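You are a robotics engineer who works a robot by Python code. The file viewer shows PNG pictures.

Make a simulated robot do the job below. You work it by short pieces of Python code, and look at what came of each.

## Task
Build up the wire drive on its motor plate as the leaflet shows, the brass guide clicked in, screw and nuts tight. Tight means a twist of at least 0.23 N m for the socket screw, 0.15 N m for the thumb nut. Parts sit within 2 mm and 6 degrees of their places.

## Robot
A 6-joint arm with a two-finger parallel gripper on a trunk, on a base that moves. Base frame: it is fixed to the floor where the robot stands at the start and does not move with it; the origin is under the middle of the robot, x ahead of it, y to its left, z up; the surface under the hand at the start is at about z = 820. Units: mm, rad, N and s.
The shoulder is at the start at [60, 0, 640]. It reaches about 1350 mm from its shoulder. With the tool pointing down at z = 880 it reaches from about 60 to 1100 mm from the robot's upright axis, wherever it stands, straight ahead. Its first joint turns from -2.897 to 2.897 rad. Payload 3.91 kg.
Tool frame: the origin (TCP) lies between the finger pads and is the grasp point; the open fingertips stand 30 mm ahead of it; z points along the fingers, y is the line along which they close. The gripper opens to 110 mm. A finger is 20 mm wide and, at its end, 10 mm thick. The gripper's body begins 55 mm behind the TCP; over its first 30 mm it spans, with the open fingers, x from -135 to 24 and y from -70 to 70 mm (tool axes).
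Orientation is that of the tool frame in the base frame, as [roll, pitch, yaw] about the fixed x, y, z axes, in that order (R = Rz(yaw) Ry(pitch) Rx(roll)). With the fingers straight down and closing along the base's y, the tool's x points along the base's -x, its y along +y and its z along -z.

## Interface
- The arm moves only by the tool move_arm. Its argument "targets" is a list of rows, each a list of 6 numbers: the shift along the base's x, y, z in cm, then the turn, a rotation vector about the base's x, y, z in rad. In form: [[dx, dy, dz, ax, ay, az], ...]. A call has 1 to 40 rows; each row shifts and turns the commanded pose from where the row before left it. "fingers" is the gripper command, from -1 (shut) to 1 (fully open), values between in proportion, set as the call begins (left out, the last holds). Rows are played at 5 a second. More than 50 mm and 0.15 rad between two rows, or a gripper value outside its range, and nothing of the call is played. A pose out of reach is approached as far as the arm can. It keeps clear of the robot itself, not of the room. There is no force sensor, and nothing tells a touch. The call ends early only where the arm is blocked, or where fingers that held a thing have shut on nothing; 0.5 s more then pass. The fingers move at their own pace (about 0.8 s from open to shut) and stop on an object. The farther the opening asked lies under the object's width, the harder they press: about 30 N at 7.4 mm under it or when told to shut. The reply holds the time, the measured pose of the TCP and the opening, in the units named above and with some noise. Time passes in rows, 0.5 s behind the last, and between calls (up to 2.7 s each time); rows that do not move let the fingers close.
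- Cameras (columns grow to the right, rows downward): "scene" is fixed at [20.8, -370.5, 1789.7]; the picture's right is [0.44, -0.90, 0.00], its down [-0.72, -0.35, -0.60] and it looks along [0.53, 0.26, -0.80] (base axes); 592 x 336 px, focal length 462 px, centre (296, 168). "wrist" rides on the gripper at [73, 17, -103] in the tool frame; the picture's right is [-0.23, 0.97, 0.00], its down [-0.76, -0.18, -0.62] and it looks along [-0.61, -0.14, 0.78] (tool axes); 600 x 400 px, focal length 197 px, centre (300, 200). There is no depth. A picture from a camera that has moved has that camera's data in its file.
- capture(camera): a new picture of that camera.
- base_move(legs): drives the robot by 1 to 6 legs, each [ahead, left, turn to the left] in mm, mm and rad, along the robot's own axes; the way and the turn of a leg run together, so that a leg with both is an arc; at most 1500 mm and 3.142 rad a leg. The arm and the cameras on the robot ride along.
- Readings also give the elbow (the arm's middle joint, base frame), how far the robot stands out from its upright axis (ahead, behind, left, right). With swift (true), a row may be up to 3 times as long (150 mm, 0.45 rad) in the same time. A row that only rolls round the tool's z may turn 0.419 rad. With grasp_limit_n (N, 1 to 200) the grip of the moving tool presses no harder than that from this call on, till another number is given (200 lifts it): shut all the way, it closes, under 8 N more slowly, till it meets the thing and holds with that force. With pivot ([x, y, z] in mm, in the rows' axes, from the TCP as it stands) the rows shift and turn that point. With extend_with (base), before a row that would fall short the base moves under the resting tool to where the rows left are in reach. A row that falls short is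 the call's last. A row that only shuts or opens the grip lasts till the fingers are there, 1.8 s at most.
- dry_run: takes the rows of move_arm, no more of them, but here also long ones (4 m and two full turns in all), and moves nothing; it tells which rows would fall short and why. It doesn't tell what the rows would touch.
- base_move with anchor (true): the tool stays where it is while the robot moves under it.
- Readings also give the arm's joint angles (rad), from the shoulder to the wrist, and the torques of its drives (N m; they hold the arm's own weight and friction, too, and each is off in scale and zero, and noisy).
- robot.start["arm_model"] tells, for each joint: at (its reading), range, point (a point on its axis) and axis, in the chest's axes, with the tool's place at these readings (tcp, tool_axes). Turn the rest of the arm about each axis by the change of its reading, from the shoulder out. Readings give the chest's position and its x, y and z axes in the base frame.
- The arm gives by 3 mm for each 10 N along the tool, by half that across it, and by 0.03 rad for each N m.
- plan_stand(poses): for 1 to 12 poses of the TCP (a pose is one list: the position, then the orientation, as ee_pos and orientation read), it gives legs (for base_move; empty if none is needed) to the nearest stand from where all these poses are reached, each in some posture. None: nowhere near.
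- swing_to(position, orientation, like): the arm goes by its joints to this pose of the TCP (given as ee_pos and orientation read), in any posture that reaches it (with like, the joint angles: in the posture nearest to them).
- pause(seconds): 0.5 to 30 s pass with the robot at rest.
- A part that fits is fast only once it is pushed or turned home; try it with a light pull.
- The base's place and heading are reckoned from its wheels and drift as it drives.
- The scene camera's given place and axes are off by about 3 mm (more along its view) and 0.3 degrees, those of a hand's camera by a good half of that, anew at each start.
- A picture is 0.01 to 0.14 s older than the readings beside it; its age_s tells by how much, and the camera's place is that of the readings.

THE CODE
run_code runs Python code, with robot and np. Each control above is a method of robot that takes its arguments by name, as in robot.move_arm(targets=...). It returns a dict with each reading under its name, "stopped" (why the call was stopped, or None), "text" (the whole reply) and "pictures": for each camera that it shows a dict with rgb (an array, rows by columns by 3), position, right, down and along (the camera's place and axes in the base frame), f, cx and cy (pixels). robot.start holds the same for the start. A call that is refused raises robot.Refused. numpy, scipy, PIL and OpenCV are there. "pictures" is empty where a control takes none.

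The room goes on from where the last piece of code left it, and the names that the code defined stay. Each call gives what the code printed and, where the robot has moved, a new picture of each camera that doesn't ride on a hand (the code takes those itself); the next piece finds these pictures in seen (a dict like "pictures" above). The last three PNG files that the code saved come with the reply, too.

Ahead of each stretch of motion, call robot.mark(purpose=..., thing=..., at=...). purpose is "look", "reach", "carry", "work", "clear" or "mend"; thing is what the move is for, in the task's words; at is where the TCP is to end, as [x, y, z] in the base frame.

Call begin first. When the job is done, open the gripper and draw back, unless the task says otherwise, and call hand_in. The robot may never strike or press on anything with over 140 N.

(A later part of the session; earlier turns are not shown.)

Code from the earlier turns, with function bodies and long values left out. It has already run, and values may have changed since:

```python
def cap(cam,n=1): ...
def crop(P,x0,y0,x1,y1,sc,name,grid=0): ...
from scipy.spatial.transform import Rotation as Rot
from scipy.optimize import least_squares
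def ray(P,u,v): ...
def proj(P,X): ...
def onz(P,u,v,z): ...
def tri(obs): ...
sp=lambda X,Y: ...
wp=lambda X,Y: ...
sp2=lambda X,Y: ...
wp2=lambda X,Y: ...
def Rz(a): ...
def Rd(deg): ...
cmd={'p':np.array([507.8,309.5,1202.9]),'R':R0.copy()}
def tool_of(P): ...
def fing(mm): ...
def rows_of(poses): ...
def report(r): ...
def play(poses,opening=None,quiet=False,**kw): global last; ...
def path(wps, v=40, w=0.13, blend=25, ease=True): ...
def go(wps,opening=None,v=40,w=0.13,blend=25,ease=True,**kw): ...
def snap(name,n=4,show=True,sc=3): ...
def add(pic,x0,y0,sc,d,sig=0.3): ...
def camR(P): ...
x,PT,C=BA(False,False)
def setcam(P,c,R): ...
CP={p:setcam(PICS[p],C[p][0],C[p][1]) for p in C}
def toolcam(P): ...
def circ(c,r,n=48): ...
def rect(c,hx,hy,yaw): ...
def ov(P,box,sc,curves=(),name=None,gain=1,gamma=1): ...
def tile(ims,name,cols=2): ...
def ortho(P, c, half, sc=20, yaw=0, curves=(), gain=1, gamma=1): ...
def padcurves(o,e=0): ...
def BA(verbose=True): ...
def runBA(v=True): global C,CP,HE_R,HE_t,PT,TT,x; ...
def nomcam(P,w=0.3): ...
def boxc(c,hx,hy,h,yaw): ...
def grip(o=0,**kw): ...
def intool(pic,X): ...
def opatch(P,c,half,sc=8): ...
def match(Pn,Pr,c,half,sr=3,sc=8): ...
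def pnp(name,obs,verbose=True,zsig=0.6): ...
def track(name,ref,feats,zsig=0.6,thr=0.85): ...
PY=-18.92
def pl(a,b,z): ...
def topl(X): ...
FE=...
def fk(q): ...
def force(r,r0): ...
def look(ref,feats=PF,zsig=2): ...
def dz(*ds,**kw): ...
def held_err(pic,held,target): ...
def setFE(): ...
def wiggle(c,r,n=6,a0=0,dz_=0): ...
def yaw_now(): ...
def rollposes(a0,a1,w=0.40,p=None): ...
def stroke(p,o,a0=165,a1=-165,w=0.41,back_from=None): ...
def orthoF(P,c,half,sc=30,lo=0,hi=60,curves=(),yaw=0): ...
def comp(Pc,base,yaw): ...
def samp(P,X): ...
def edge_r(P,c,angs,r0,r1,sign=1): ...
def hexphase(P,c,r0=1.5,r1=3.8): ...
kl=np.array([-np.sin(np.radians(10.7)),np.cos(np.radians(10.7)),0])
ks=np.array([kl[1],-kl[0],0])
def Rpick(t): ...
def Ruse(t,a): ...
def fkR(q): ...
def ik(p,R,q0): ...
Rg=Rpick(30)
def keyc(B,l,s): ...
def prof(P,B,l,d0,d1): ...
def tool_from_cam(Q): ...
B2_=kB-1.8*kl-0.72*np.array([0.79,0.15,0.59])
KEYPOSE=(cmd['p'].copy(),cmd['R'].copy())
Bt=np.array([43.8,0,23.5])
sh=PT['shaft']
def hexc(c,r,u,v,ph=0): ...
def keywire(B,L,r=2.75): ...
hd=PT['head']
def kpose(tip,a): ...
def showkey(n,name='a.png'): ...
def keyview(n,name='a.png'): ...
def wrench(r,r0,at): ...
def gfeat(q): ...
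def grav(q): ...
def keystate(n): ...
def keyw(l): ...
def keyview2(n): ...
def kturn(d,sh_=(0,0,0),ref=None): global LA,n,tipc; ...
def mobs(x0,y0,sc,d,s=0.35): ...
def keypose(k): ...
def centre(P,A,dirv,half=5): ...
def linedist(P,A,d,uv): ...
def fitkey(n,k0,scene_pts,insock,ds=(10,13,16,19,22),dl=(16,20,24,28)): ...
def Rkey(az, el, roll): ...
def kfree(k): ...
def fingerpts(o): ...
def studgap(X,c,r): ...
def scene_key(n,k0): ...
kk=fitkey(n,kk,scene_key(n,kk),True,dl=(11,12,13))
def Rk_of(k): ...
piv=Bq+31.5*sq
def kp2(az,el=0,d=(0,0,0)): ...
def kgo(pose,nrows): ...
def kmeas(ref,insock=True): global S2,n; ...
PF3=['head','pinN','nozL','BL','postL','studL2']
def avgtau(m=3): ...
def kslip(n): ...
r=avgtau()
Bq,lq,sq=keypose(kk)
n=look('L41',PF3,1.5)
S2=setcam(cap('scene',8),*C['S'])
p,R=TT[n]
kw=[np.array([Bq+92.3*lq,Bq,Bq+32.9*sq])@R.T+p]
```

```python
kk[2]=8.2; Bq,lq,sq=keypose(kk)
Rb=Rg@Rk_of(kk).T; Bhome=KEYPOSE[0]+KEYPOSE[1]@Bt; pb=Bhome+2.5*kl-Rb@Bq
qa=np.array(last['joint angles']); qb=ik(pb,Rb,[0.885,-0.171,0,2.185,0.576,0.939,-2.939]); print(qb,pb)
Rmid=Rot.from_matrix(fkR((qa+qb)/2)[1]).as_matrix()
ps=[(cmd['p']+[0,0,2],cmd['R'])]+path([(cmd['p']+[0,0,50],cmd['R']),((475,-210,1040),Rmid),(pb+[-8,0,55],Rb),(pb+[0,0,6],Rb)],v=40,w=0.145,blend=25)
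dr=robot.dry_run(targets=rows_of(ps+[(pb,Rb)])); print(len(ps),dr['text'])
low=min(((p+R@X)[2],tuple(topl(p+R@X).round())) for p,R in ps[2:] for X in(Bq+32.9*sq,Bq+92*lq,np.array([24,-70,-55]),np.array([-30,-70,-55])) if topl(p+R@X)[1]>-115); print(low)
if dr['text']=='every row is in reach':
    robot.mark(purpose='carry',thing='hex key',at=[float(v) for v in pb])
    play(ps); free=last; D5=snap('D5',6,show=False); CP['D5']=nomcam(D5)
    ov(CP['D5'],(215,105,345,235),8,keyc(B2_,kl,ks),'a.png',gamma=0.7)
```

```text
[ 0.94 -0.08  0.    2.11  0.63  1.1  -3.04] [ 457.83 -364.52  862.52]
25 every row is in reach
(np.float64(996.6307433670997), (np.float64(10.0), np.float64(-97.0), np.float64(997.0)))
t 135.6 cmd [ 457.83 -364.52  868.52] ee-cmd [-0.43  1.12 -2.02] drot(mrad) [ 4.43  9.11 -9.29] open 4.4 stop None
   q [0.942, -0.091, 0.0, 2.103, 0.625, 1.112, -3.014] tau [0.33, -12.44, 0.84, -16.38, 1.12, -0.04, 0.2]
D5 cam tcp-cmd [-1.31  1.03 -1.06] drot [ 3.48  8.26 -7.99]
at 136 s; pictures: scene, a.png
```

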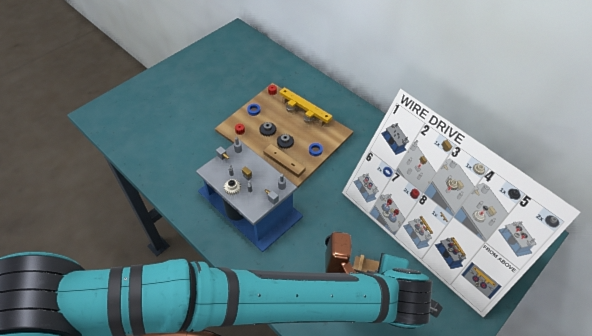

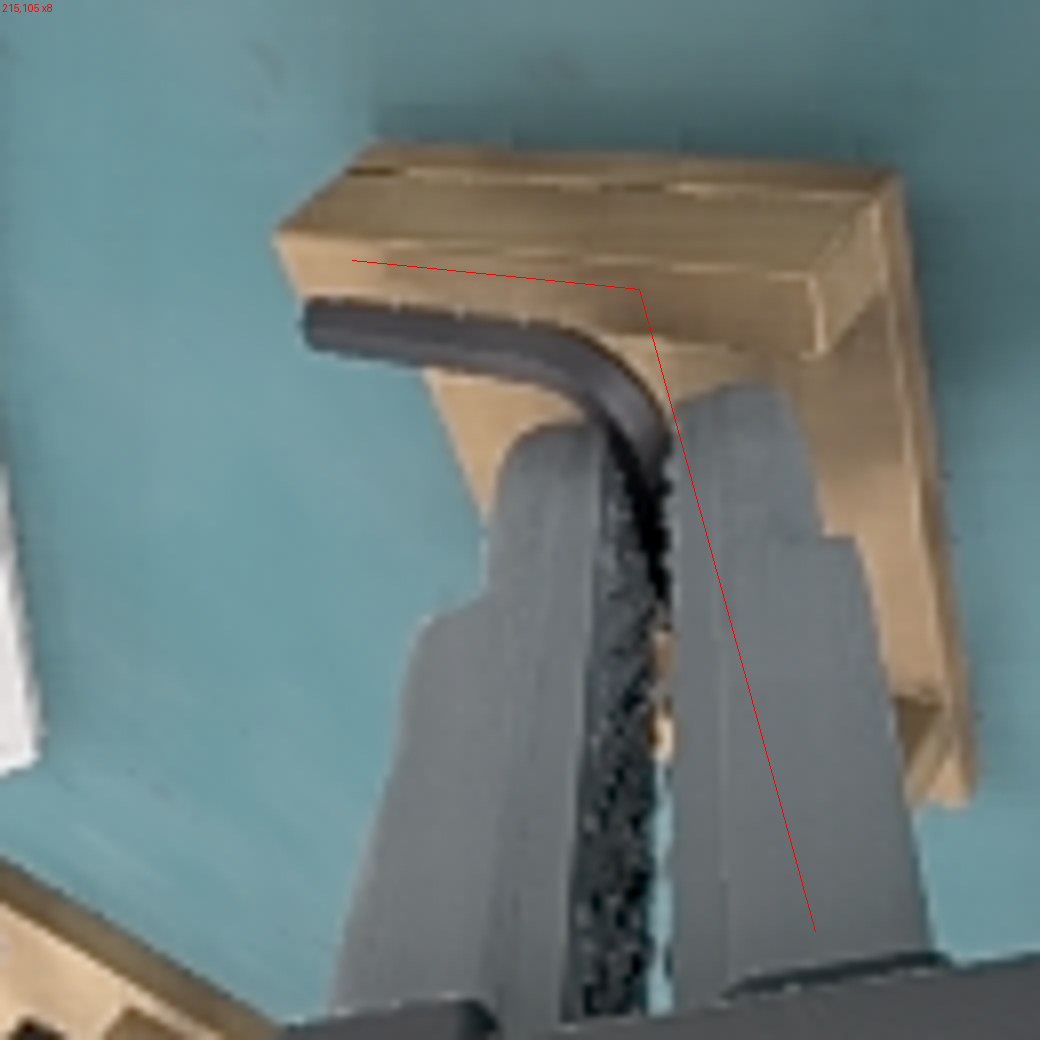

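```python
dz(-3,-5.8); F=force(last,free)
if abs(F[2])<8:
    robot.mark(purpose='clear',thing='hex key',at=[440,-368,905])
    play([(cmd['p'],cmd['R'])],opening=14,quiet=True)
    go([(cmd['p']-cmd['R']@[0,0,45],Rot.from_rotvec([0,0,-0.12]).as_matrix()@cmd['R'])],v=25)
D6=snap('D6',6,show=False); CP['D6']=nomcam(D6)
ov(CP['D6'],(225,95,345,225),7,keyc(B2_,kl,ks),'a.png',gamma=0.7)
# tooth phases
def teeth(P,c,rs,N,mask=None,ch=None):
    A=np.radians(np.arange(0,360,0.5)); 
    v=np.mean([samp(P,np.array(c)+r*np.stack([np.cos(A),np.sin(A),0*A],1)) for r in rs],0)
    from scipy.ndimage import uniform_filter1d
    v=v-uniform_filter1d(v,int(720/N),mode='wrap'); w=np.ones_like(A) if mask is None else mask(np.degrees(A))
    sp_={k:abs((w*v*np.exp(1j*k*A)).sum()/w.sum()) for k in range(N-3,N+4)}; h=(w*v*np.exp(1j*N*A)).sum()/w.sum()
    return max(sp_,key=sp_.get),round(abs(h),1),round(np.degrees(np.angle(h))/N,2)
for k in('C4','D0'): print(k,teeth(CP[k],sh-[0,0,11.5],[17,17.5,18],24))
for k in('gear1','gear2'): print(k,PT[k],[teeth(CP[p],PT[k]-[0,0,14],[22.5,23],32) for p in('B1','A4')])
tile([ortho(CP['C4'],sh-[0,0,11.5],24,15,PY,[circ(sh,19)]),ortho(CP['D0'],sh-[0,0,11.5],24,15,PY,[circ(sh,19)])],'b.png')
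```

```text
t 136.5 cmd [ 457.83 -364.52  862.72] ee-cmd [0.27 2.02 0.68] drot(mrad) [  4.44   9.11 -10.29] open 4.4 stop None
   q [0.941, -0.087, 0.0, 2.108, 0.628, 1.101, -3.019] tau [0.85, -13.73, 1.04, -16.22, 0.83, 0.11, 0.24]
   F [ 2.06  0.02 -0.81]
t 139.4 cmd [ 436.13 -375.15  900.69] ee-cmd [-0.83  1.15  0.41] drot(mrad) [ 2.22  3.04 -2.91] open 13.6 stop None
   q [0.988, -0.138, 0.0, 2.086, 0.616, 1.124, -2.918] tau [0.06, -10.92, 0.73, -16.68, 1.12, -0.01, 0.22]
D6 cam tcp-cmd [-1.47  2.15  1.02] drot [ 4.49  3.37 -3.19]
C4 (23, np.float64(14.9), np.float64(2.9))
D0 (23, np.float64(11.7), np.float64(2.24))
gear1 [746.61  63.22 854.14] [(29, np.float64(3.7), np.float64(4.44)), (30, np.float64(1.5), np.float64(0.45))]
gear2 [728.82   0.52 854.14] [(29, np.float64(4.4), np.float64(-3.79)), (29, np.float64(4.0), np.float64(3.21))]
at 139 s; pictures: scene, a.png, b.png
```

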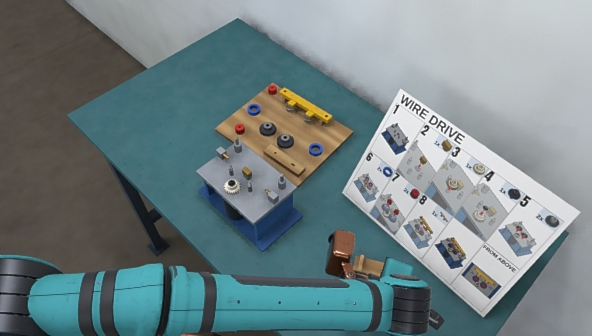

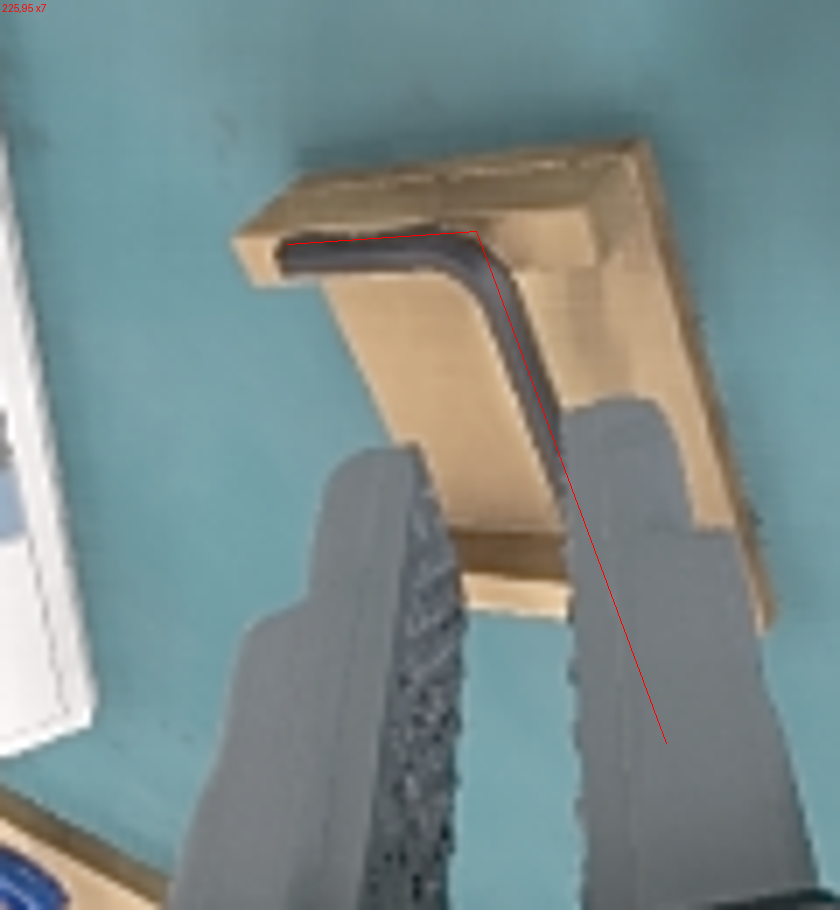

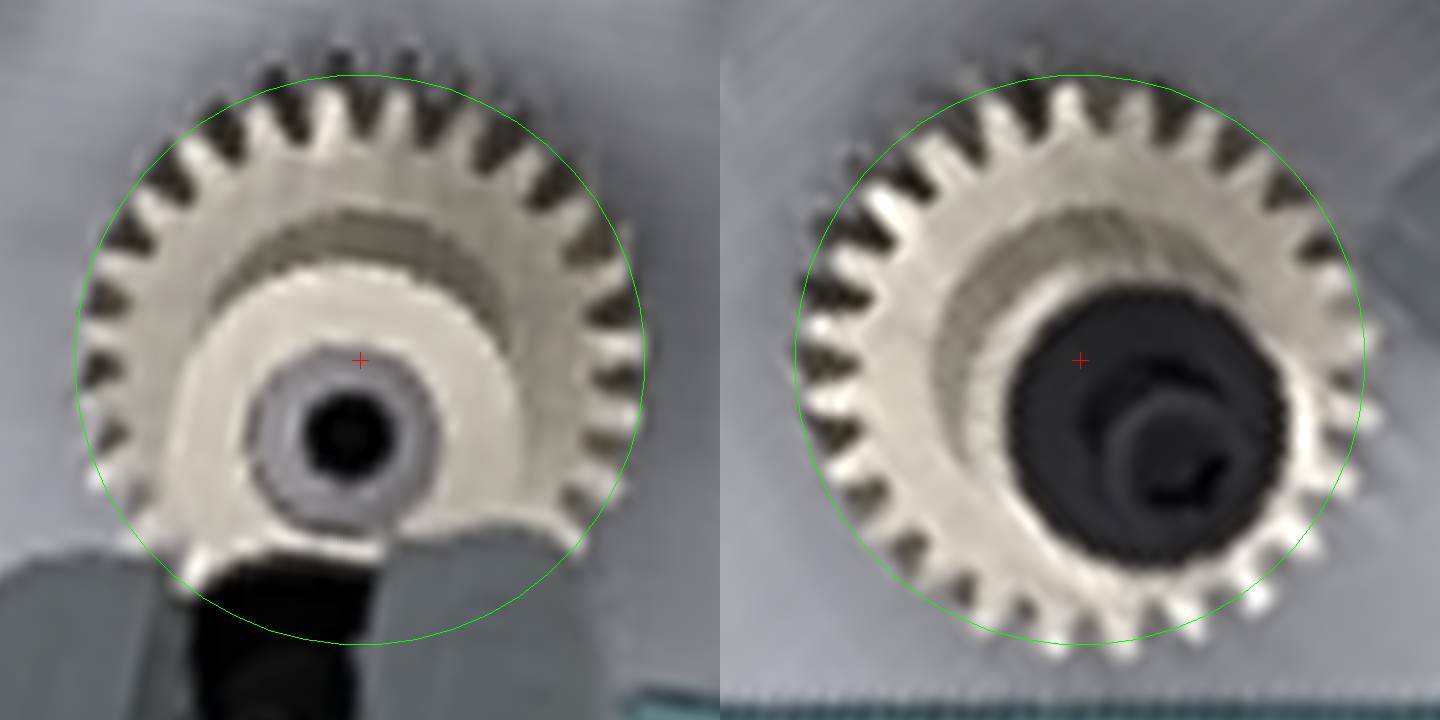

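```python
for k in('gear1','gear2'): print(k,[(h,teeth(CP['B1'],PT[k]-[0,0,h],[22,22.5,23],30)) for h in(11,12,13,14)])
print([(h,teeth(CP['D0'],sh-[0,0,h],[17,17.5,18],23)) for h in(8,9,10,11)]); print([(h,teeth(CP['L45'],sh-[0,0,h],[17,17.5,18],23)) for h in(8,9,10,11)])
g2=PT['gear2']; robot.mark(purpose='reach',thing='grey gear',at=[729,0,876])
wp_=[((440,-345,1030),Rd(70)),((640,-65,1035),Rd(5)),((g2[0]+.4,g2[1]-.5,960),Rd(-17)),((g2[0]+.4,g2[1]-.5,905),Rd(-19))]
go(wp_,opening=34,v=45,w=0.145,blend=45); E1=snap('E1',show=False); CP['E1']=nomcam(E1)
ov(CP['E1'],(150,60,520,240),4,[PT[k] for k in('gear1','gear2','ring2','ring1','nut1','kNL','kNR','yelR','yelL')],'a.png')
```

```text
gear1 [(11, (29, np.float64(6.1), np.float64(5.28))), (12, (29, np.float64(2.7), np.float64(-5.32))), (13, (29, np.float64(3.7), np.float64(-2.22))), (14, (29, np.float64(6.1), np.float64(-1.5)))]
gear2 [(11, (29, np.float64(10.5), np.float64(-3.64))), (12, (29, np.float64(8.0), np.float64(-3.63))), (13, (29, np.float64(3.7), np.float64(-3.49))), (14, (29, np.float64(1.7), np.float64(1.68)))]
[(8, (24, np.float64(7.0), np.float64(-2.16))), (9, (24, np.float64(11.1), np.float64(-0.35))), (10, (24, np.float64(16.9), np.float64(0.44))), (11, (23, np.float64(20.5), np.float64(0.83)))]
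[(8, (26, np.float64(6.0), np.float64(1.93))), (9, (25, np.float64(5.1), np.float64(-0.93))), (10, (24, np.float64(13.0), np.float64(-4.24))), (11, (23, np.float64(21.8), np.float64(-5.14)))]
t 144.5 cmd [729.22   0.02 905.  ] ee-cmd [0.28 3.08 0.2 ] drot(mrad) [-0.6  -2.97 -7.98] open 33.7 stop None
   q [-0.003, 0.136, 0.0, 1.717, 0.0, 1.283, 0.344] tau [1.47, -23.1, 0.94, -16.74, -0.23, -0.3, 0.2]
E1 cam tcp-cmd [0.73 1.42 0.98] drot [-2.05 -3.14 -6.41]
at 145 s; pictures: scene, a.png
```

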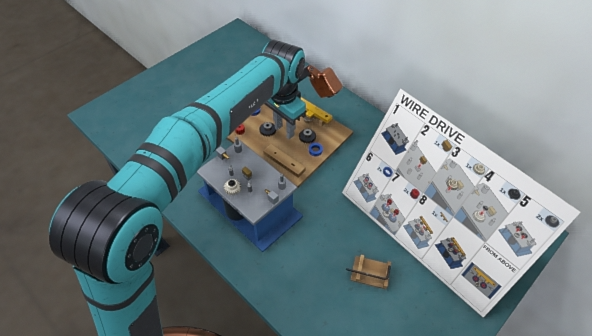

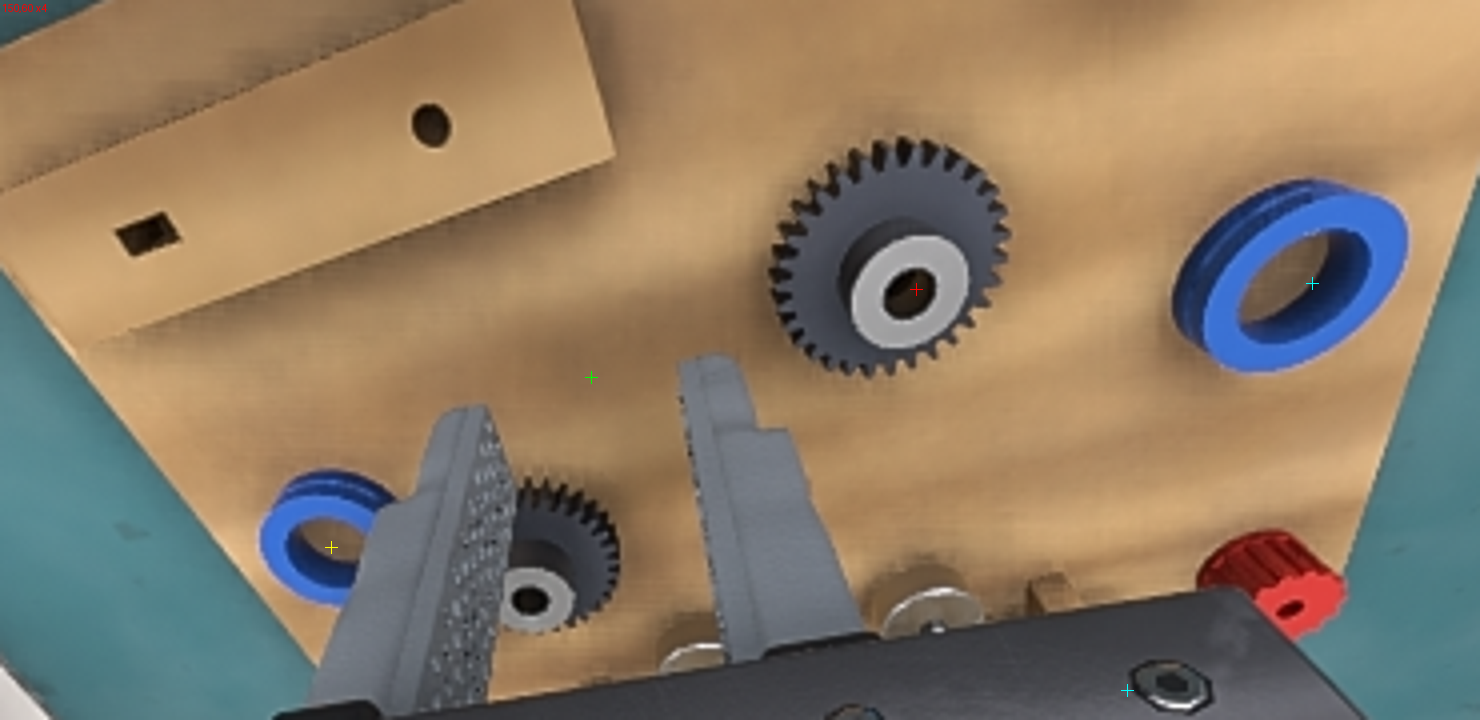

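```python
S3=setcam(cap('scene',10),*C['S'])
tile([ov(CP['S'],(195,75,360,255),5),ov(S3,(195,75,360,255),5)],'a.png')
E1b=cap('wrist',4); print('change since last picture',np.abs(E1b['flt']-E1['flt']).mean())
pnp('E1',mobs(150,60,4,{'gear1':(910,293),'ring1':(1305,285),'nut2':(1291,609),'ring2':(328,548)})+[(np.r_[PT['flange'][:2],PT['kNL'][2]],np.array([150+431/4,60+125/4]),0.5)])
g2n=onz(CP['E1'],150+530/4,60+600/4,g2[2]); print(g2n,g2n-g2,np.linalg.norm((g2n-PT['ring2'])[:2]))
for N in(29,): print([(h,teeth(CP['E1'],PT['gear1']-[0,0,h],[22,22.5,23],N)) for h in(11,12,13,14,15)])
```

```text
change since last picture 7.597077
E1 seen-cmd [ 0.09  1.84  0.42 -1.7  -3.18 -5.94] res [-0.8 -0.6  0.3 -0.3 -0.5  1.1  0.3  1.6  1.1 -1.5]
[772.1  -44.73 854.14] [ 43.28 -45.25   0.  ] 53.22765646944915
[(11, (29, np.float64(12.7), np.float64(-2.0))), (12, (29, np.float64(14.9), np.float64(-2.03))), (13, (29, np.float64(14.0), np.float64(-2.01))), (14, (29, np.float64(10.6), np.float64(-1.98))), (15, (30, np.float64(5.6), np.float64(-2.02)))]
at 145 s; pictures: a.png
```

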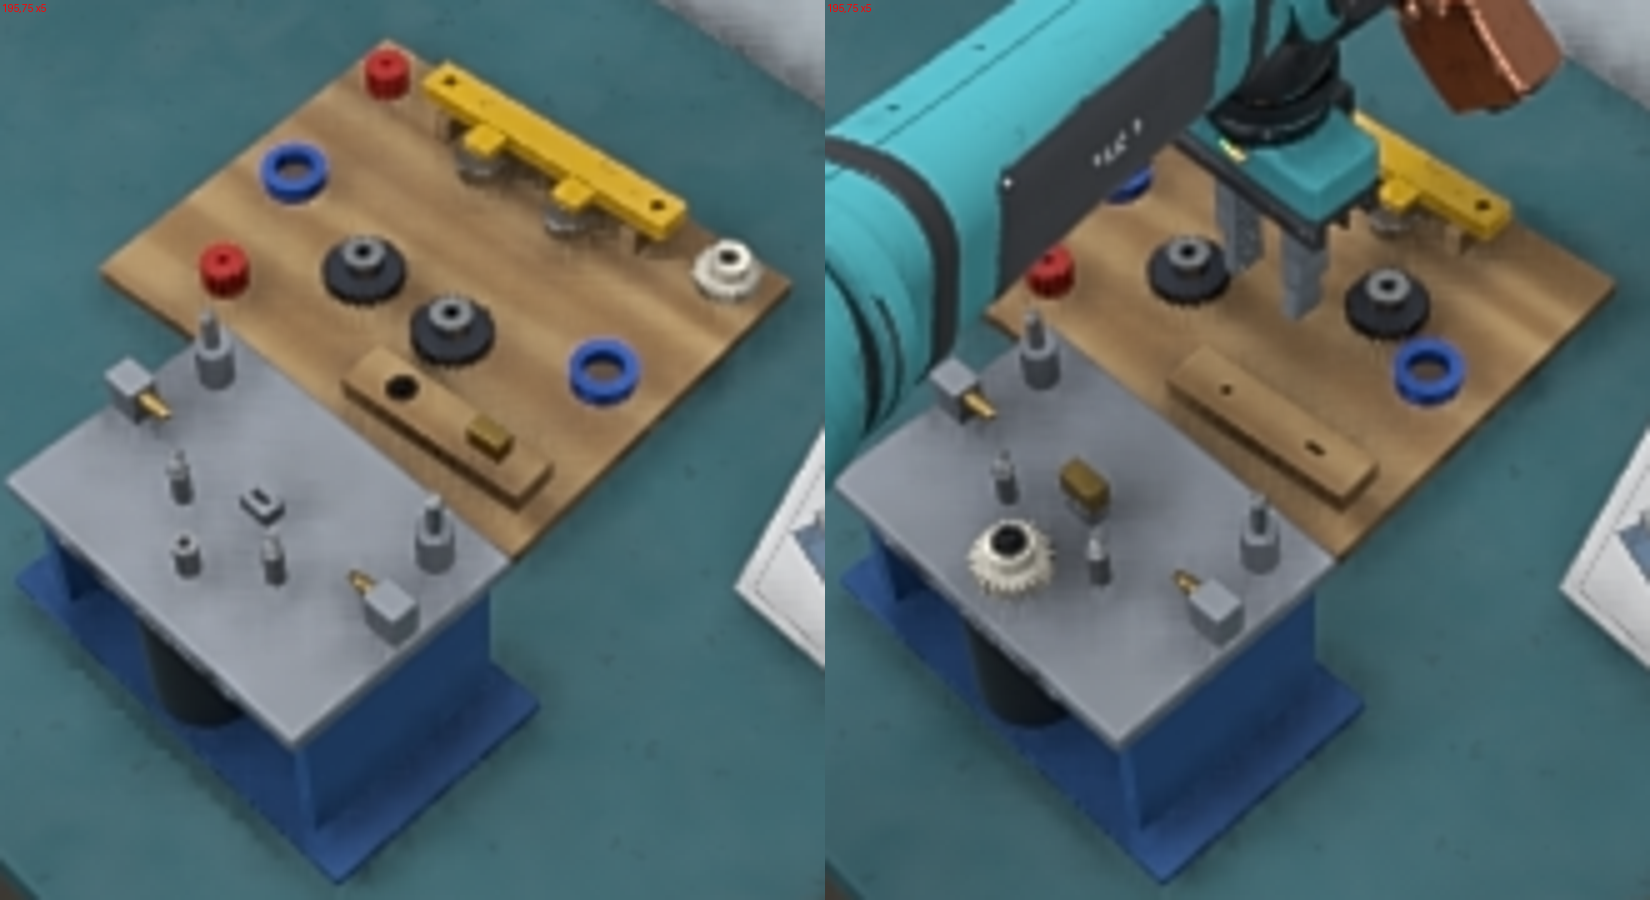

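```python
robot.mark(purpose='reach',thing='grey gear',at=[772,-45,876])
go([((g2n[0]+.2,g2n[1]-.3,900),Rd(-19)),((g2n[0]+.2,g2n[1]-.3,891),Rd(-19))],v=30,blend=10); E2=snap('E2',show=False); CP['E2']=nomcam(E2); TT['E2']=tool_from_cam(CP['E2'])
def fitcirc(P,c,r,sign=1,tol=2,angs=None,it=3):
    c=np.array(c,float); A=np.arange(0,360,10.) if angs is None else np.array(angs,float)
    for i in range(it):
        rr=edge_r(P,c,A,r-tol,r+tol,sign); a=np.radians(A)
        s=least_squares(lambda k:k[0]*np.cos(a)+k[1]*np.sin(a)+k[2]-rr,[0,0,r],loss='cauchy',f_scale=0.2); c[:2]+=s.x[:2]; r=s.x[2]; tol=1.2
    return c,round(r,2),round(np.median(np.abs(s.fun)),2)
c,r_,m=fitcirc(CP['E2'],g2n,5.2); print(c,r_,m,intool('E2',c),teeth(CP['E2'],c-[0,0,12],[22,22.5,23],29))
ov(CP['E2'],(245,110,355,200),9,[circ(c,r_),circ(c-[0,0,12],23.6)],'a.png')
```

```text
t 146.1 cmd [772.3  -45.03 891.  ] ee-cmd [-0.3   2.33 -1.  ] drot(mrad) [ 0.06 -1.08 -7.98] open 33.7 stop None
   q [0.061, 0.213, 0.0, 1.644, 0.0, 1.278, 0.278] tau [0.5, -26.68, 0.5, -16.75, -0.31, -0.28, 0.13]
E2 cam tcp-cmd [-1.04  2.04  0.78] drot [-0.14 -4.35 -6.86]
[772.17 -45.41 854.14] 5.03 0.05 [-0.43 -0.9  37.1 ] (29, np.float64(7.2), np.float64(0.56))
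at 146 s; pictures: scene, a.png
```

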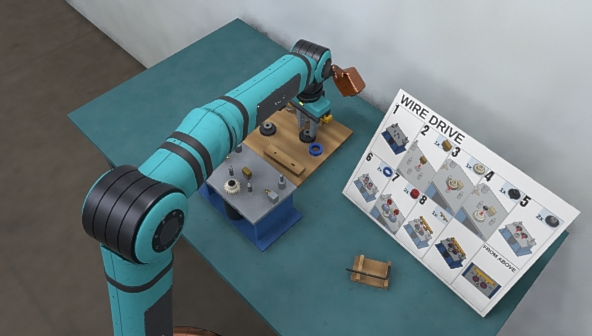

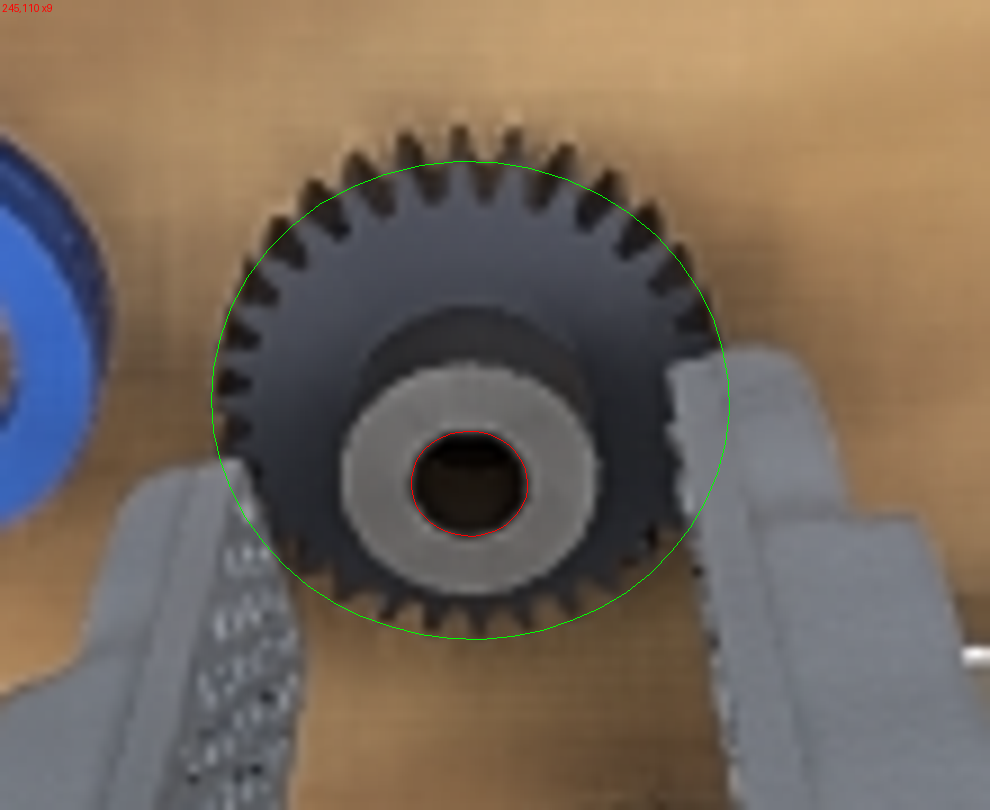

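```python
def gearc(c,N,ph,ro,ri):
    out=[]
    for k in range(N):
        for da,r in((-0.33,ri),(-0.13,ro),(0.13,ro),(0.33,ri)):
            a=np.radians(ph+(k+da)*360/N); out.append(np.array(c)+[r*np.cos(a),r*np.sin(a),0])
    return np.array(out+out[:1])
def nearmask(P,c,w=60,flip=0):
    d=P['position']-c; a0=np.degrees(np.arctan2(d[1],d[0]))+flip
    return lambda A: np.clip(np.cos(np.radians((A-a0+180)%360-180)*90/w),0,1)*(np.abs((A-a0+180)%360-180)<w)
cg=c-[0,0,12]; tg=teeth(CP['E2'],cg,[21,21.5,22],29,nearmask(CP['E2'],cg)); print(tg,teeth(CP['E2'],cg,[21.5,22,22.5],29,nearmask(CP['E2'],cg,50,180)))
cp=sh-[0,0,11]; tp=teeth(CP['L45'],cp,[16.5,17,17.5],23,nearmask(CP['L45'],cp,100)); print(tp)
tile([ortho(CP['E2'],cg,28,13,0,[gearc(cg,29,tg[2],23.5,20.2)],gamma=0.7),ortho(CP['L45'],cp,28,13,0,[gearc(cp,23,tp[2],18.9,15.6)])],'a.png')
def meshphase(stud,php):
    d=stud-sh; th=np.degrees(np.arctan2(d[1],d[0])); u=(php-th)/(360/23); return (th+180-(u+0.5)*360/29)%(360/29)
wrap=lambda a,p:(a+p/2)%p-p/2
print(meshphase(PT['studR'],tp[2]),wrap(meshphase(PT['studR'],tp[2])-tg[2],360/29))
```

```text
(30, np.float64(12.8), np.float64(0.97)) (30, np.float64(9.4), np.float64(0.91))
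(23, np.float64(39.9), np.float64(-5.3))
11.03888616834954 -2.3449069350987353
at 146 s; pictures: a.png
```

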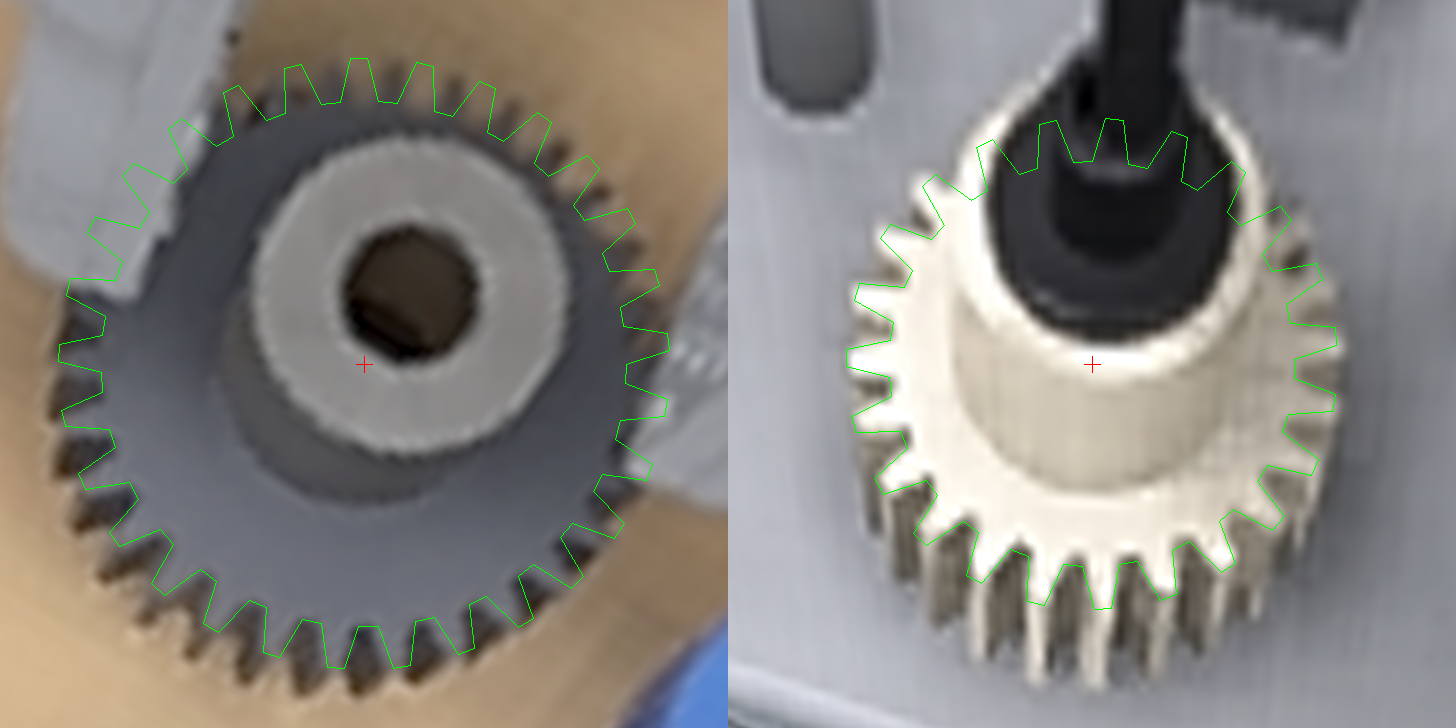

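```python
def meshphase(stud,php):
    d=stud-sh; th=np.degrees(np.arctan2(d[1],d[0])); u=(php-th)/(360/23); return (th+180-(u+0.5)*12)%12
tg=teeth(CP['E2'],cg,[21,21.5,22],30,nearmask(CP['E2'],cg)); print(tg,teeth(CP['E2'],cg,[21.5,22,22.5],30,nearmask(CP['E2'],cg,50,180)))
dphi=wrap(meshphase(PT['studR'],tp[2])-tg[2],12); print(dphi); yp=PY-dphi
e=held_err('E2',[0,0,22],c); free=last
go([(cmd['p']+e*[0.8,0.8,1],Rd(yp))],v=10); print('F',force(last,free))
E3=snap('E3',show=False); ct,r_,m=fitcirc(toolcam(E3),[0,0,22],5.1); print(ct,r_,m)
if np.abs(ct[:2]).max()<1.5:
    grip(0); robot.mark(purpose='carry',thing='grey gear',at=[497,-30,973]); sR=PT['studR']
    go([(cmd['p']+[0,0,50],Rd(yp)),((650,-38,1040),Rd(PY)),((sR[0]+.2,sR[1]-.6,1040),Rd(PY)),((sR[0]+.2,sR[1]-.6,1016),Rd(PY))],v=45,blend=30)
    E4=snap('E4',show=False); ct,r_,m=fitcirc(toolcam(E4),[0,0,22],5.1); print(ct,r_,m)
    Pn=nomcam(E4); ov(Pn,(190,70,450,220),6,[PT[k] for k in('head','postL','postR','studL','studR','guide2','BL_no','BR_no','BL_fo','BR_fo')],'b.png')
```

```text
(30, np.float64(14.6), np.float64(5.8)) (30, np.float64(9.8), np.float64(-0.36))
-3.5404692046453503
t 147.2 cmd [772.41 -45.82 875.9 ] ee-cmd [-0.41  1.12 -1.4 ] drot(mrad) [-0.31  1.12 -2.17] open 33.7 stop None
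   q [0.061, 0.22, 0.0, 1.662, 0.0, 1.257, 0.209] tau [0.35, -27.22, 0.77, -16.75, -0.35, -0.14, 0.12]
F [ 0.6   0.05 -0.46]
E3 cam tcp-cmd [0.79 1.52 0.42] drot [-0.68  1.66 -2.79]
[ 0.11 -0.28 22.  ] 5.0 0.07
t 147.7 cmd [772.41 -45.82 875.9 ] ee-cmd [-0.41  0.62 -1.7 ] drot(mrad) [ 0.23  3.05 -2.17] open 21.3 stop None
   q [0.063, 0.222, 0.0, 1.662, 0.0, 1.257, 0.209] tau [1.13, -26.2, 0.86, -16.68, -0.52, -0.32, 0.21]
t 150.5 cmd [ 497.02  -30.05 1016.  ] ee-cmd [ 0.58  0.95 -0.5 ] drot(mrad) [ 1.48 -3.68 -0.37] open 21.2 stop None
   q [0.068, -0.271, 0.0, 1.927, 0.0, 1.48, 0.262] tau [1.01, -6.9, 0.82, -18.08, -0.12, -0.35, 0.12]
E4 cam tcp-cmd [ 0.31 -0.39  0.61] drot [-1.36 -4.05 -0.71]
[ 0.03  0.04 22.  ] 5.12 0.04
at 150 s; pictures: scene, b.png
```

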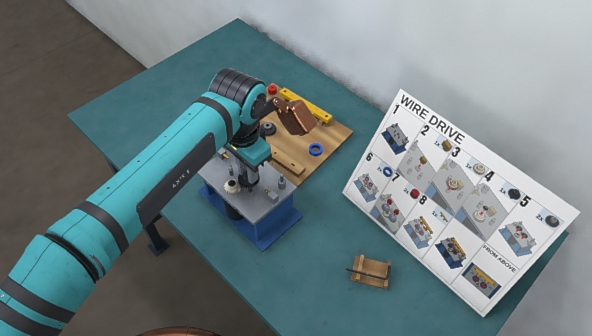

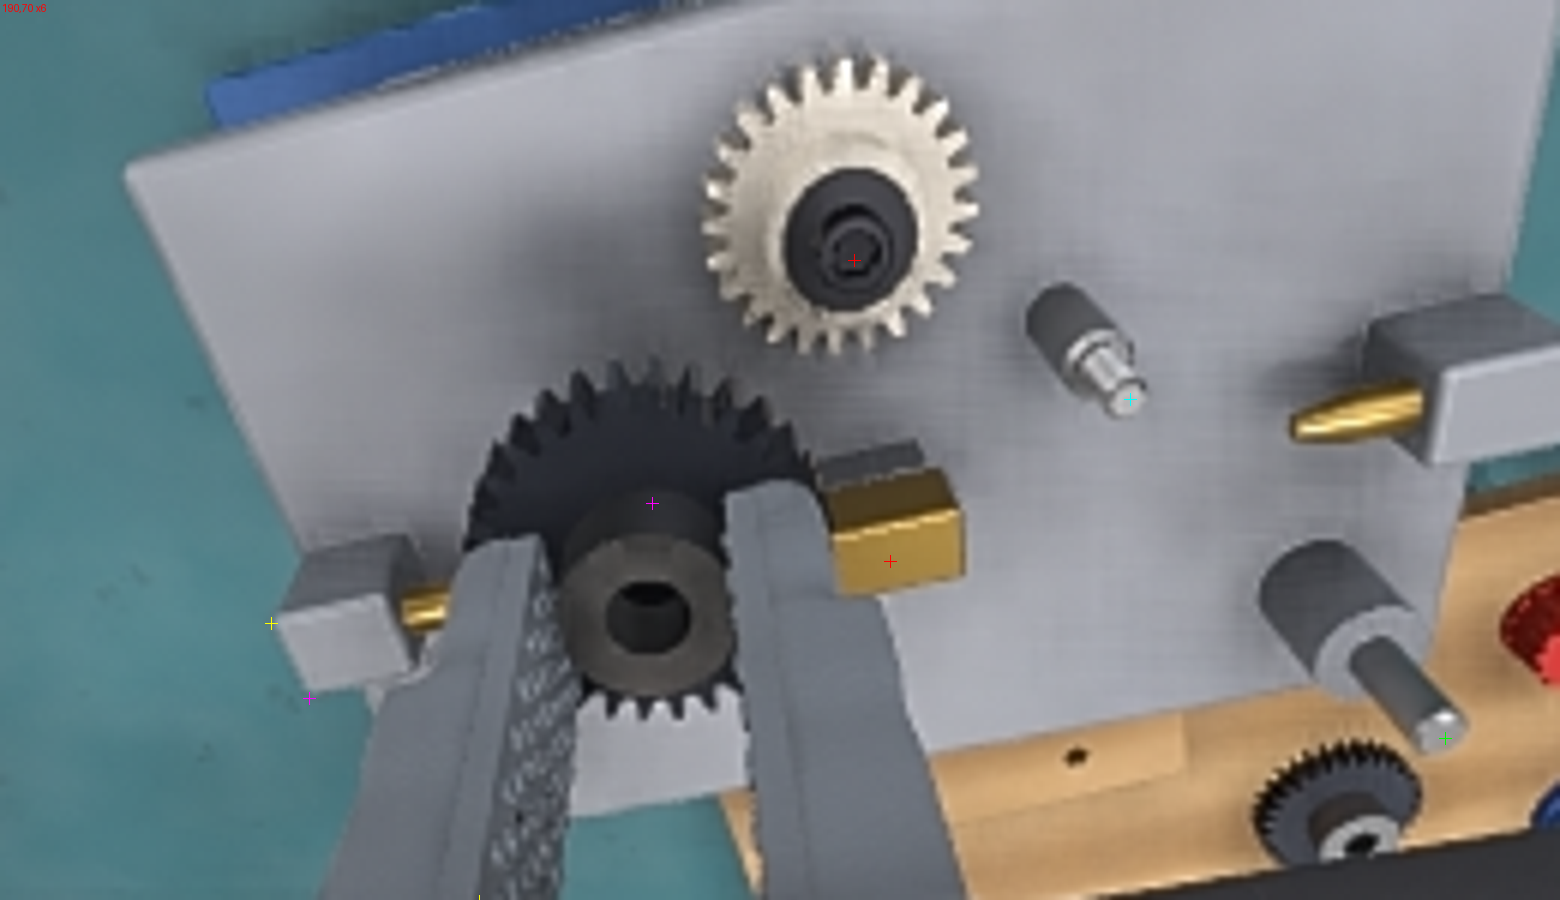

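```python
add('E4',190,70,6,{'head':(856,251),'studL':(1127,398),'postL':(1441,735),'gear1':(1361,846)},0.25)
add('E4',190,70,6,{'BR_no':(273,613),'BR_fo':(309,690),'BR_fi':(415,672),'pNR':(122,176),'BL_fi':(1428,465)},0.5)
runBA(False); setFE(); sh=PT['shaft']; sR=PT['studR']; sL=PT['studL']; print(sh,sR,sL,TT['E4'][0]-cmd['p'])
def moreFE():
    FE.update({'head':(sh+[0,0,2],10),'pinN':(pl(-23.8-15,0,939.5),5),'pinL':(pl(-23.8,15,939.5),5),'guide2':(PT['guide2'],12),'studL2':(sL-[0,0,12],7),'colL':(pl(57.8,75,953.8),11)})
moreFE()
def phases(n,stud,zt=34):
    cp=sh-[0,0,11]; tp=teeth(CP[n],cp,[16.5,17,17.5],23,nearmask(CP[n],cp,100))
    p,R=TT[n]; cg=p+R@[ct[0],ct[1],zt]; a=teeth(CP[n],cg,[21,21.5,22],30,nearmask(CP[n],cg,40)); b=teeth(CP[n],cg,[22,22.5],30,nearmask(CP[n],cg,20,180))
    m=meshphase(stud,tp[2]); print('pinion',tp,'gear',a,b,'turn needed',wrap(m-a[2],12),wrap(m-b[2]-6,12))
phases('E4',sR)
hp=[ct[0],ct[1],44]; e=held_err('E4',hp,[sR[0],sR[1],954]); print(e); free=last
go([(cmd['p']+e*[0.8,0.8,1],cmd['R'])],v=10); print('F',force(last,free))
PF4=['head','pinN','pinL','studL2','BR','nozL','pNR','postL','colL','BL']
n=look('E4',PF4,0.8); print(held_err(n,hp,[sR[0],sR[1],951])); phases(n,sR)
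```

```text
[484.68   8.71 950.48] [496.82 -29.45 964.38] [517.54  31.3  964.35] [ 0.31 -0.16  1.11]
pinion (24, np.float64(30.8), np.float64(-6.18)) gear (29, np.float64(2.1), np.float64(0.49)) (30, np.float64(36.5), np.float64(-3.94)) turn needed 2.418254284399774 0.8482542843997738
[ -0.6    0.74 -19.11]
t 151.6 cmd [496.53 -29.46 996.89] ee-cmd [ 0.97  1.76 -0.09] drot(mrad) [ 1.48 -3.68 -0.37] open 21.2 stop None
   q [0.065, -0.271, 0.0, 1.963, 0.0, 1.443, 0.265] tau [0.53, -6.96, 0.5, -17.74, -0.29, -0.23, 0.15]
F [0.54 0.51 0.36]
L46 seen-cmd [ 0.45  0.71  0.49  0.34 -3.68  0.49] res [ 0.   0.2 -0.2  0.3 -0.4 -0.3 -0.2 -0.8  0.8  0.7 -0.4 -0.3 -0.1 -0.3  0.8  0.6]
   head:0.97 pinN:0.93 pinL:0.95 studL2:0.90 BR:0.91 nozL:0.97 pNR:0.99 postL:0.44 colL:0.80 BL:0.90
[-0.31 -0.77 -2.38]
pinion (24, np.float64(34.5), np.float64(-6.22)) gear (29, np.float64(2.4), np.float64(0.8)) (30, np.float64(35.3), np.float64(-3.96)) turn needed 2.138920951066435 0.8989209510664358
at 152 s; pictures: scene
```

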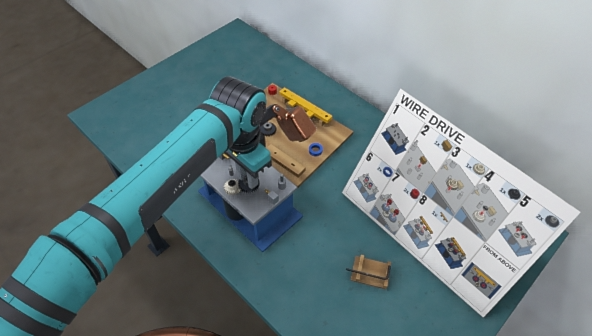

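```python
def dirmask(a0,w): return lambda A: np.clip(np.cos(np.radians((A-a0+180)%360-180)*90/w),0,1)*(np.abs((A-a0+180)%360-180)<w)
for k in('E4',n):
    for h in(11,12): print(k,h,[teeth(CP[k],sh-[0,0,h],[16.5,17,17.5],23,dirmask(a,35))[1:] for a in(-72.4,34.5,108,-145)])
cp=sh-[0,0,11.5]
ortho(CP[n],cp+[5,-14,0],36,13,0,[gearc(cp,23,-6.2,18.75,15.4),gearc(np.r_[sR[:2],cp[2]],30,meshphase(sR,-6.2),24,20.6)],gamma=0.8).save('a.png')
```

```text
E4 11 [(np.float64(22.1), np.float64(5.69)), (np.float64(32.9), np.float64(0.01)), (np.float64(41.0), np.float64(-4.19)), (np.float64(27.3), np.float64(-7.56))]
E4 12 [(np.float64(21.8), np.float64(6.57)), (np.float64(29.9), np.float64(-0.61)), (np.float64(41.2), np.float64(-5.06)), (np.float64(27.4), np.float64(-7.06))]
L46 11 [(np.float64(9.3), np.float64(5.4)), (np.float64(31.1), np.float64(-0.3)), (np.float64(44.3), np.float64(-4.32)), (np.float64(34.8), np.float64(-7.43))]
L46 12 [(np.float64(9.0), np.float64(6.47)), (np.float64(26.9), np.float64(-0.82)), (np.float64(44.6), np.float64(-5.3)), (np.float64(35.2), np.float64(-6.87))]
at 152 s; pictures: a.png
```

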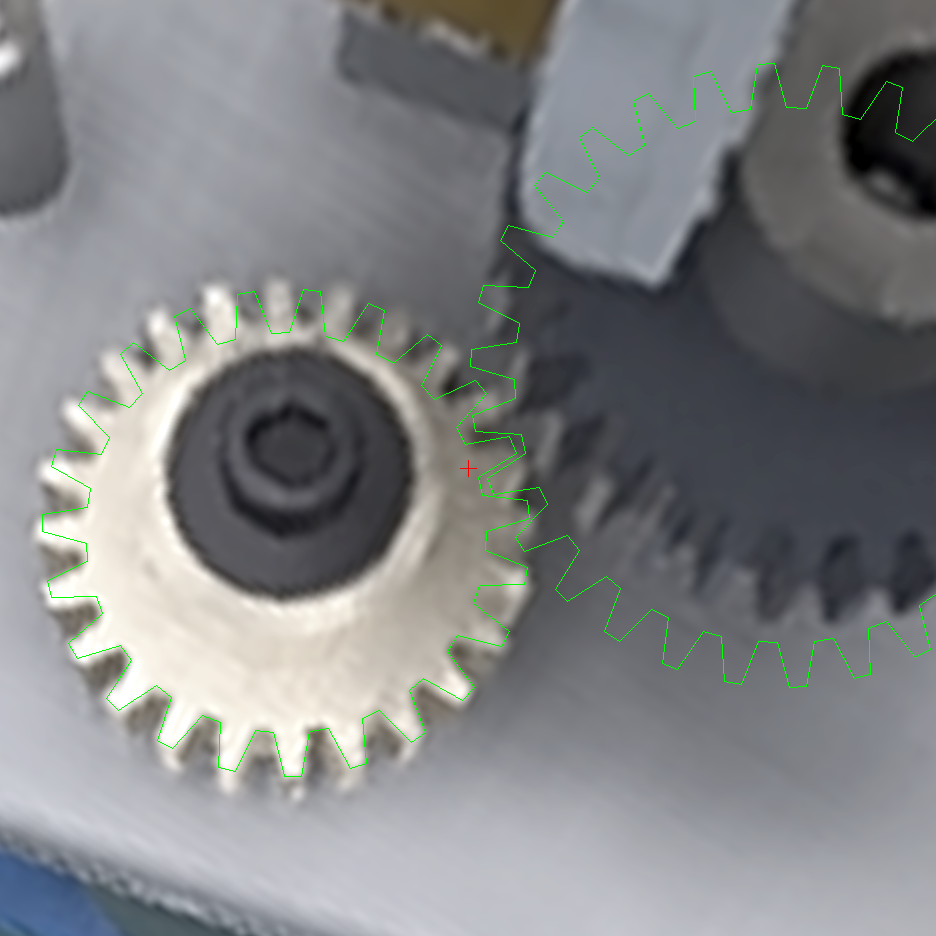

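```python
from scipy.optimize import minimize
def fitgear(P,c,rs,N,ch=None,mask=None):
    Q=P if ch is None else dict(P,flt=np.clip(P['flt']@np.array(ch,float),-5,40)[...,None])
    A=np.radians(np.arange(0,360,0.5)); U=np.stack([np.cos(A),np.sin(A),0*A],1); w=np.ones_like(A) if mask is None else mask(np.degrees(A))
    from scipy.ndimage import uniform_filter1d
    def h(d):
        v=np.mean([samp(Q,np.array(c)+[d[0],d[1],0]+r*U) for r in rs],0); v=v-uniform_filter1d(v,int(720/N),mode='wrap'); return (w*v*np.exp(1j*N*A)).sum()/w.sum()
    r=minimize(lambda d:-abs(h(d)),[0,0],method='Nelder-Mead',options={'initial_simplex':[[0,0],[.5,0],[0,.5]]})
    return N,r.x,round(-r.fun,2),round(np.degrees(np.angle(h(r.x)))/N,2)
for N in(23,24,25): print(fitgear(CP['E4'],sh-[0,0,10],[17,17.5,18],N))
for N in(29,30,31): print(fitgear(CP['E1'],PT['gear1']-[0,0,12],[21.5,22,22.5],N,[-1,0,1]),fitgear(CP['B1'],PT['gear1']-[0,0,12],[21.5,22,22.5],N,[-1,0,1]))
f=fitgear(CP['E4'],sh-[0,0,10],[17,17.5,18],24); cp=sh-[0,0,10]+np.r_[f[1],0]; php=f[3]
f=fitgear(CP['E1'],PT['gear1']-[0,0,12],[21.5,22,22.5],30,[-1,0,1]); cg=PT['gear1']-[0,0,12]+np.r_[f[1],0]; phg1=f[3]
tile([ortho(CP['E4'],cp,26,14,0,[gearc(cp,24,php,19,15.8)]),ortho(CP['E1'],cg,26,14,0,[gearc(cg,30,phg1,23.6,20.3)],gamma=0.7)],'a.png')
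```

```text
(23, array([-0.28,  1.16]), np.float64(18.48), np.float64(-2.87))
(24, array([-0.08,  0.06]), np.float64(31.22), np.float64(1.48))
(25, array([ 0.6 , -0.87]), np.float64(20.89), np.float64(6.36))
(29, array([-0.03, -0.07]), np.float64(0.88), np.float64(-1.53)) (29, array([ 0.12, -0.35]), np.float64(0.49), np.float64(-3.91))
(30, array([0.5, 0. ]), np.float64(1.47), np.float64(4.73)) (30, array([0.2, 0.1]), np.float64(0.58), np.float64(4.7))
(31, array([1.15, 0.1 ]), np.float64(1.49), np.float64(-1.0)) (31, array([0.37, 0.73]), np.float64(0.52), np.float64(1.11))
at 152 s; pictures: a.png
```

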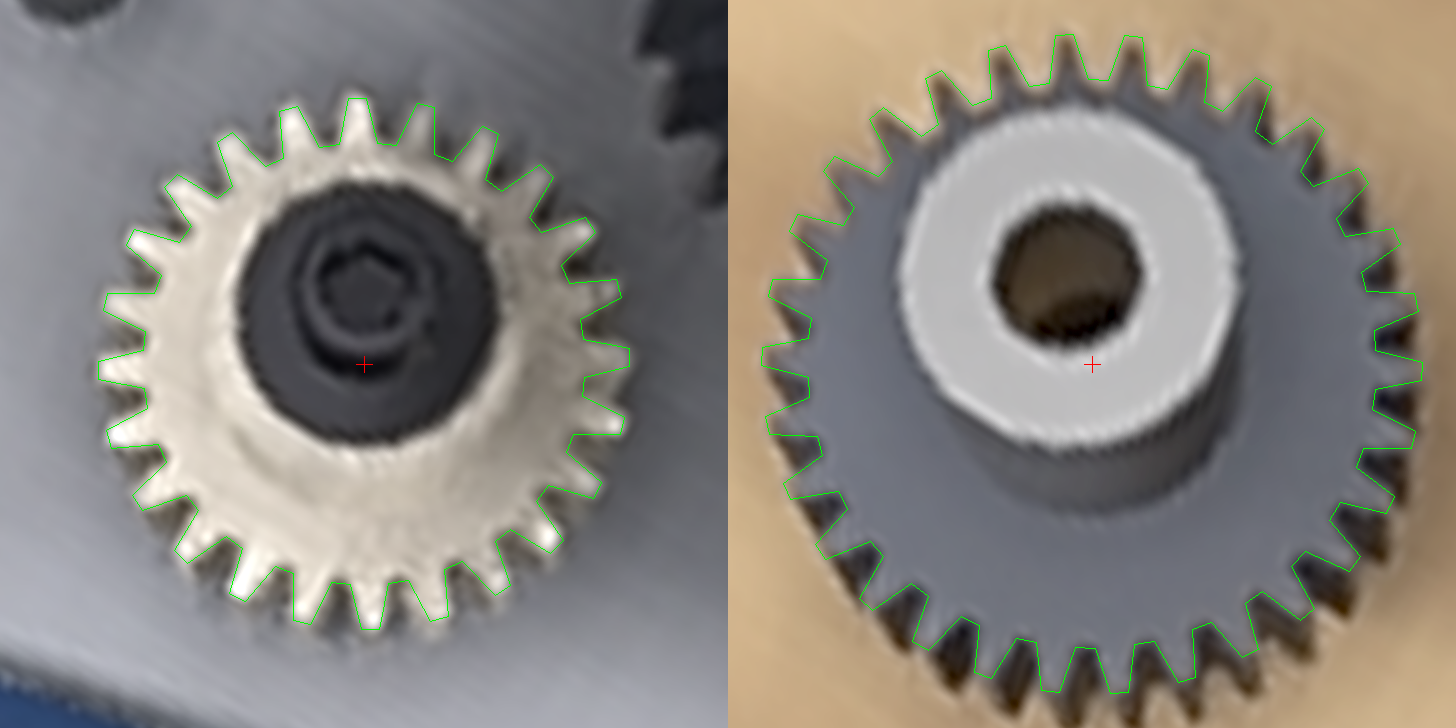

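```python
def meshphase(stud,php):
    d=stud-sh; th=np.degrees(np.arctan2(d[1],d[0])); u=(php-th)/15; return (th+180-(u+0.5)*12)%12
dphi=wrap(meshphase(sR,php)-2.1,12); print(dphi); y1=PY+dphi; p0=cmd['p']+[-0.2,-0.55,0]
play([(p0+[0,0,-0.5],Rd(PY+dphi*0.6)),(p0+[0,0,-1.5],Rd(y1)),(p0+[0,0,-4],Rd(y1)),(p0+[0,0,-7],Rd(y1))]); print('F',force(last,free))
n=look(n,PF4,2); print(held_err(n,hp,[sR[0],sR[1],951]))
```

```text
4.474372289765805
t 152.8 cmd [496.33 -30.01 989.89] ee-cmd [-0.03  2.51  1.11] drot(mrad) [-1.58 -3.72 -5.47] open 21.2 stop None
   q [0.065, -0.271, 0.0, 1.974, -0.002, 1.433, 0.194] tau [0.47, -7.24, 1.07, -17.32, 0.32, 0.25, 0.03]
F [ 2.34 -1.95  0.31]
L47 seen-cmd [ 0.63  0.7   1.26 -0.52 -4.4  -4.11] res [ 1.3  0.1  0.2 -0.3 -1.7  0.5 -0.6 -0.5  0.3 -0.4  0.8 -0.5 -0.2  0.2 -0.4  1.3]
   head:0.97 pinN:0.95 pinL:0.91 studL2:0.93 BR:0.95 nozL:0.98 pNR:1.00 postL:0.00 colL:0.85 BL:0.84
[-0.32 -0.17  3.86]
at 153 s; pictures: scene
```

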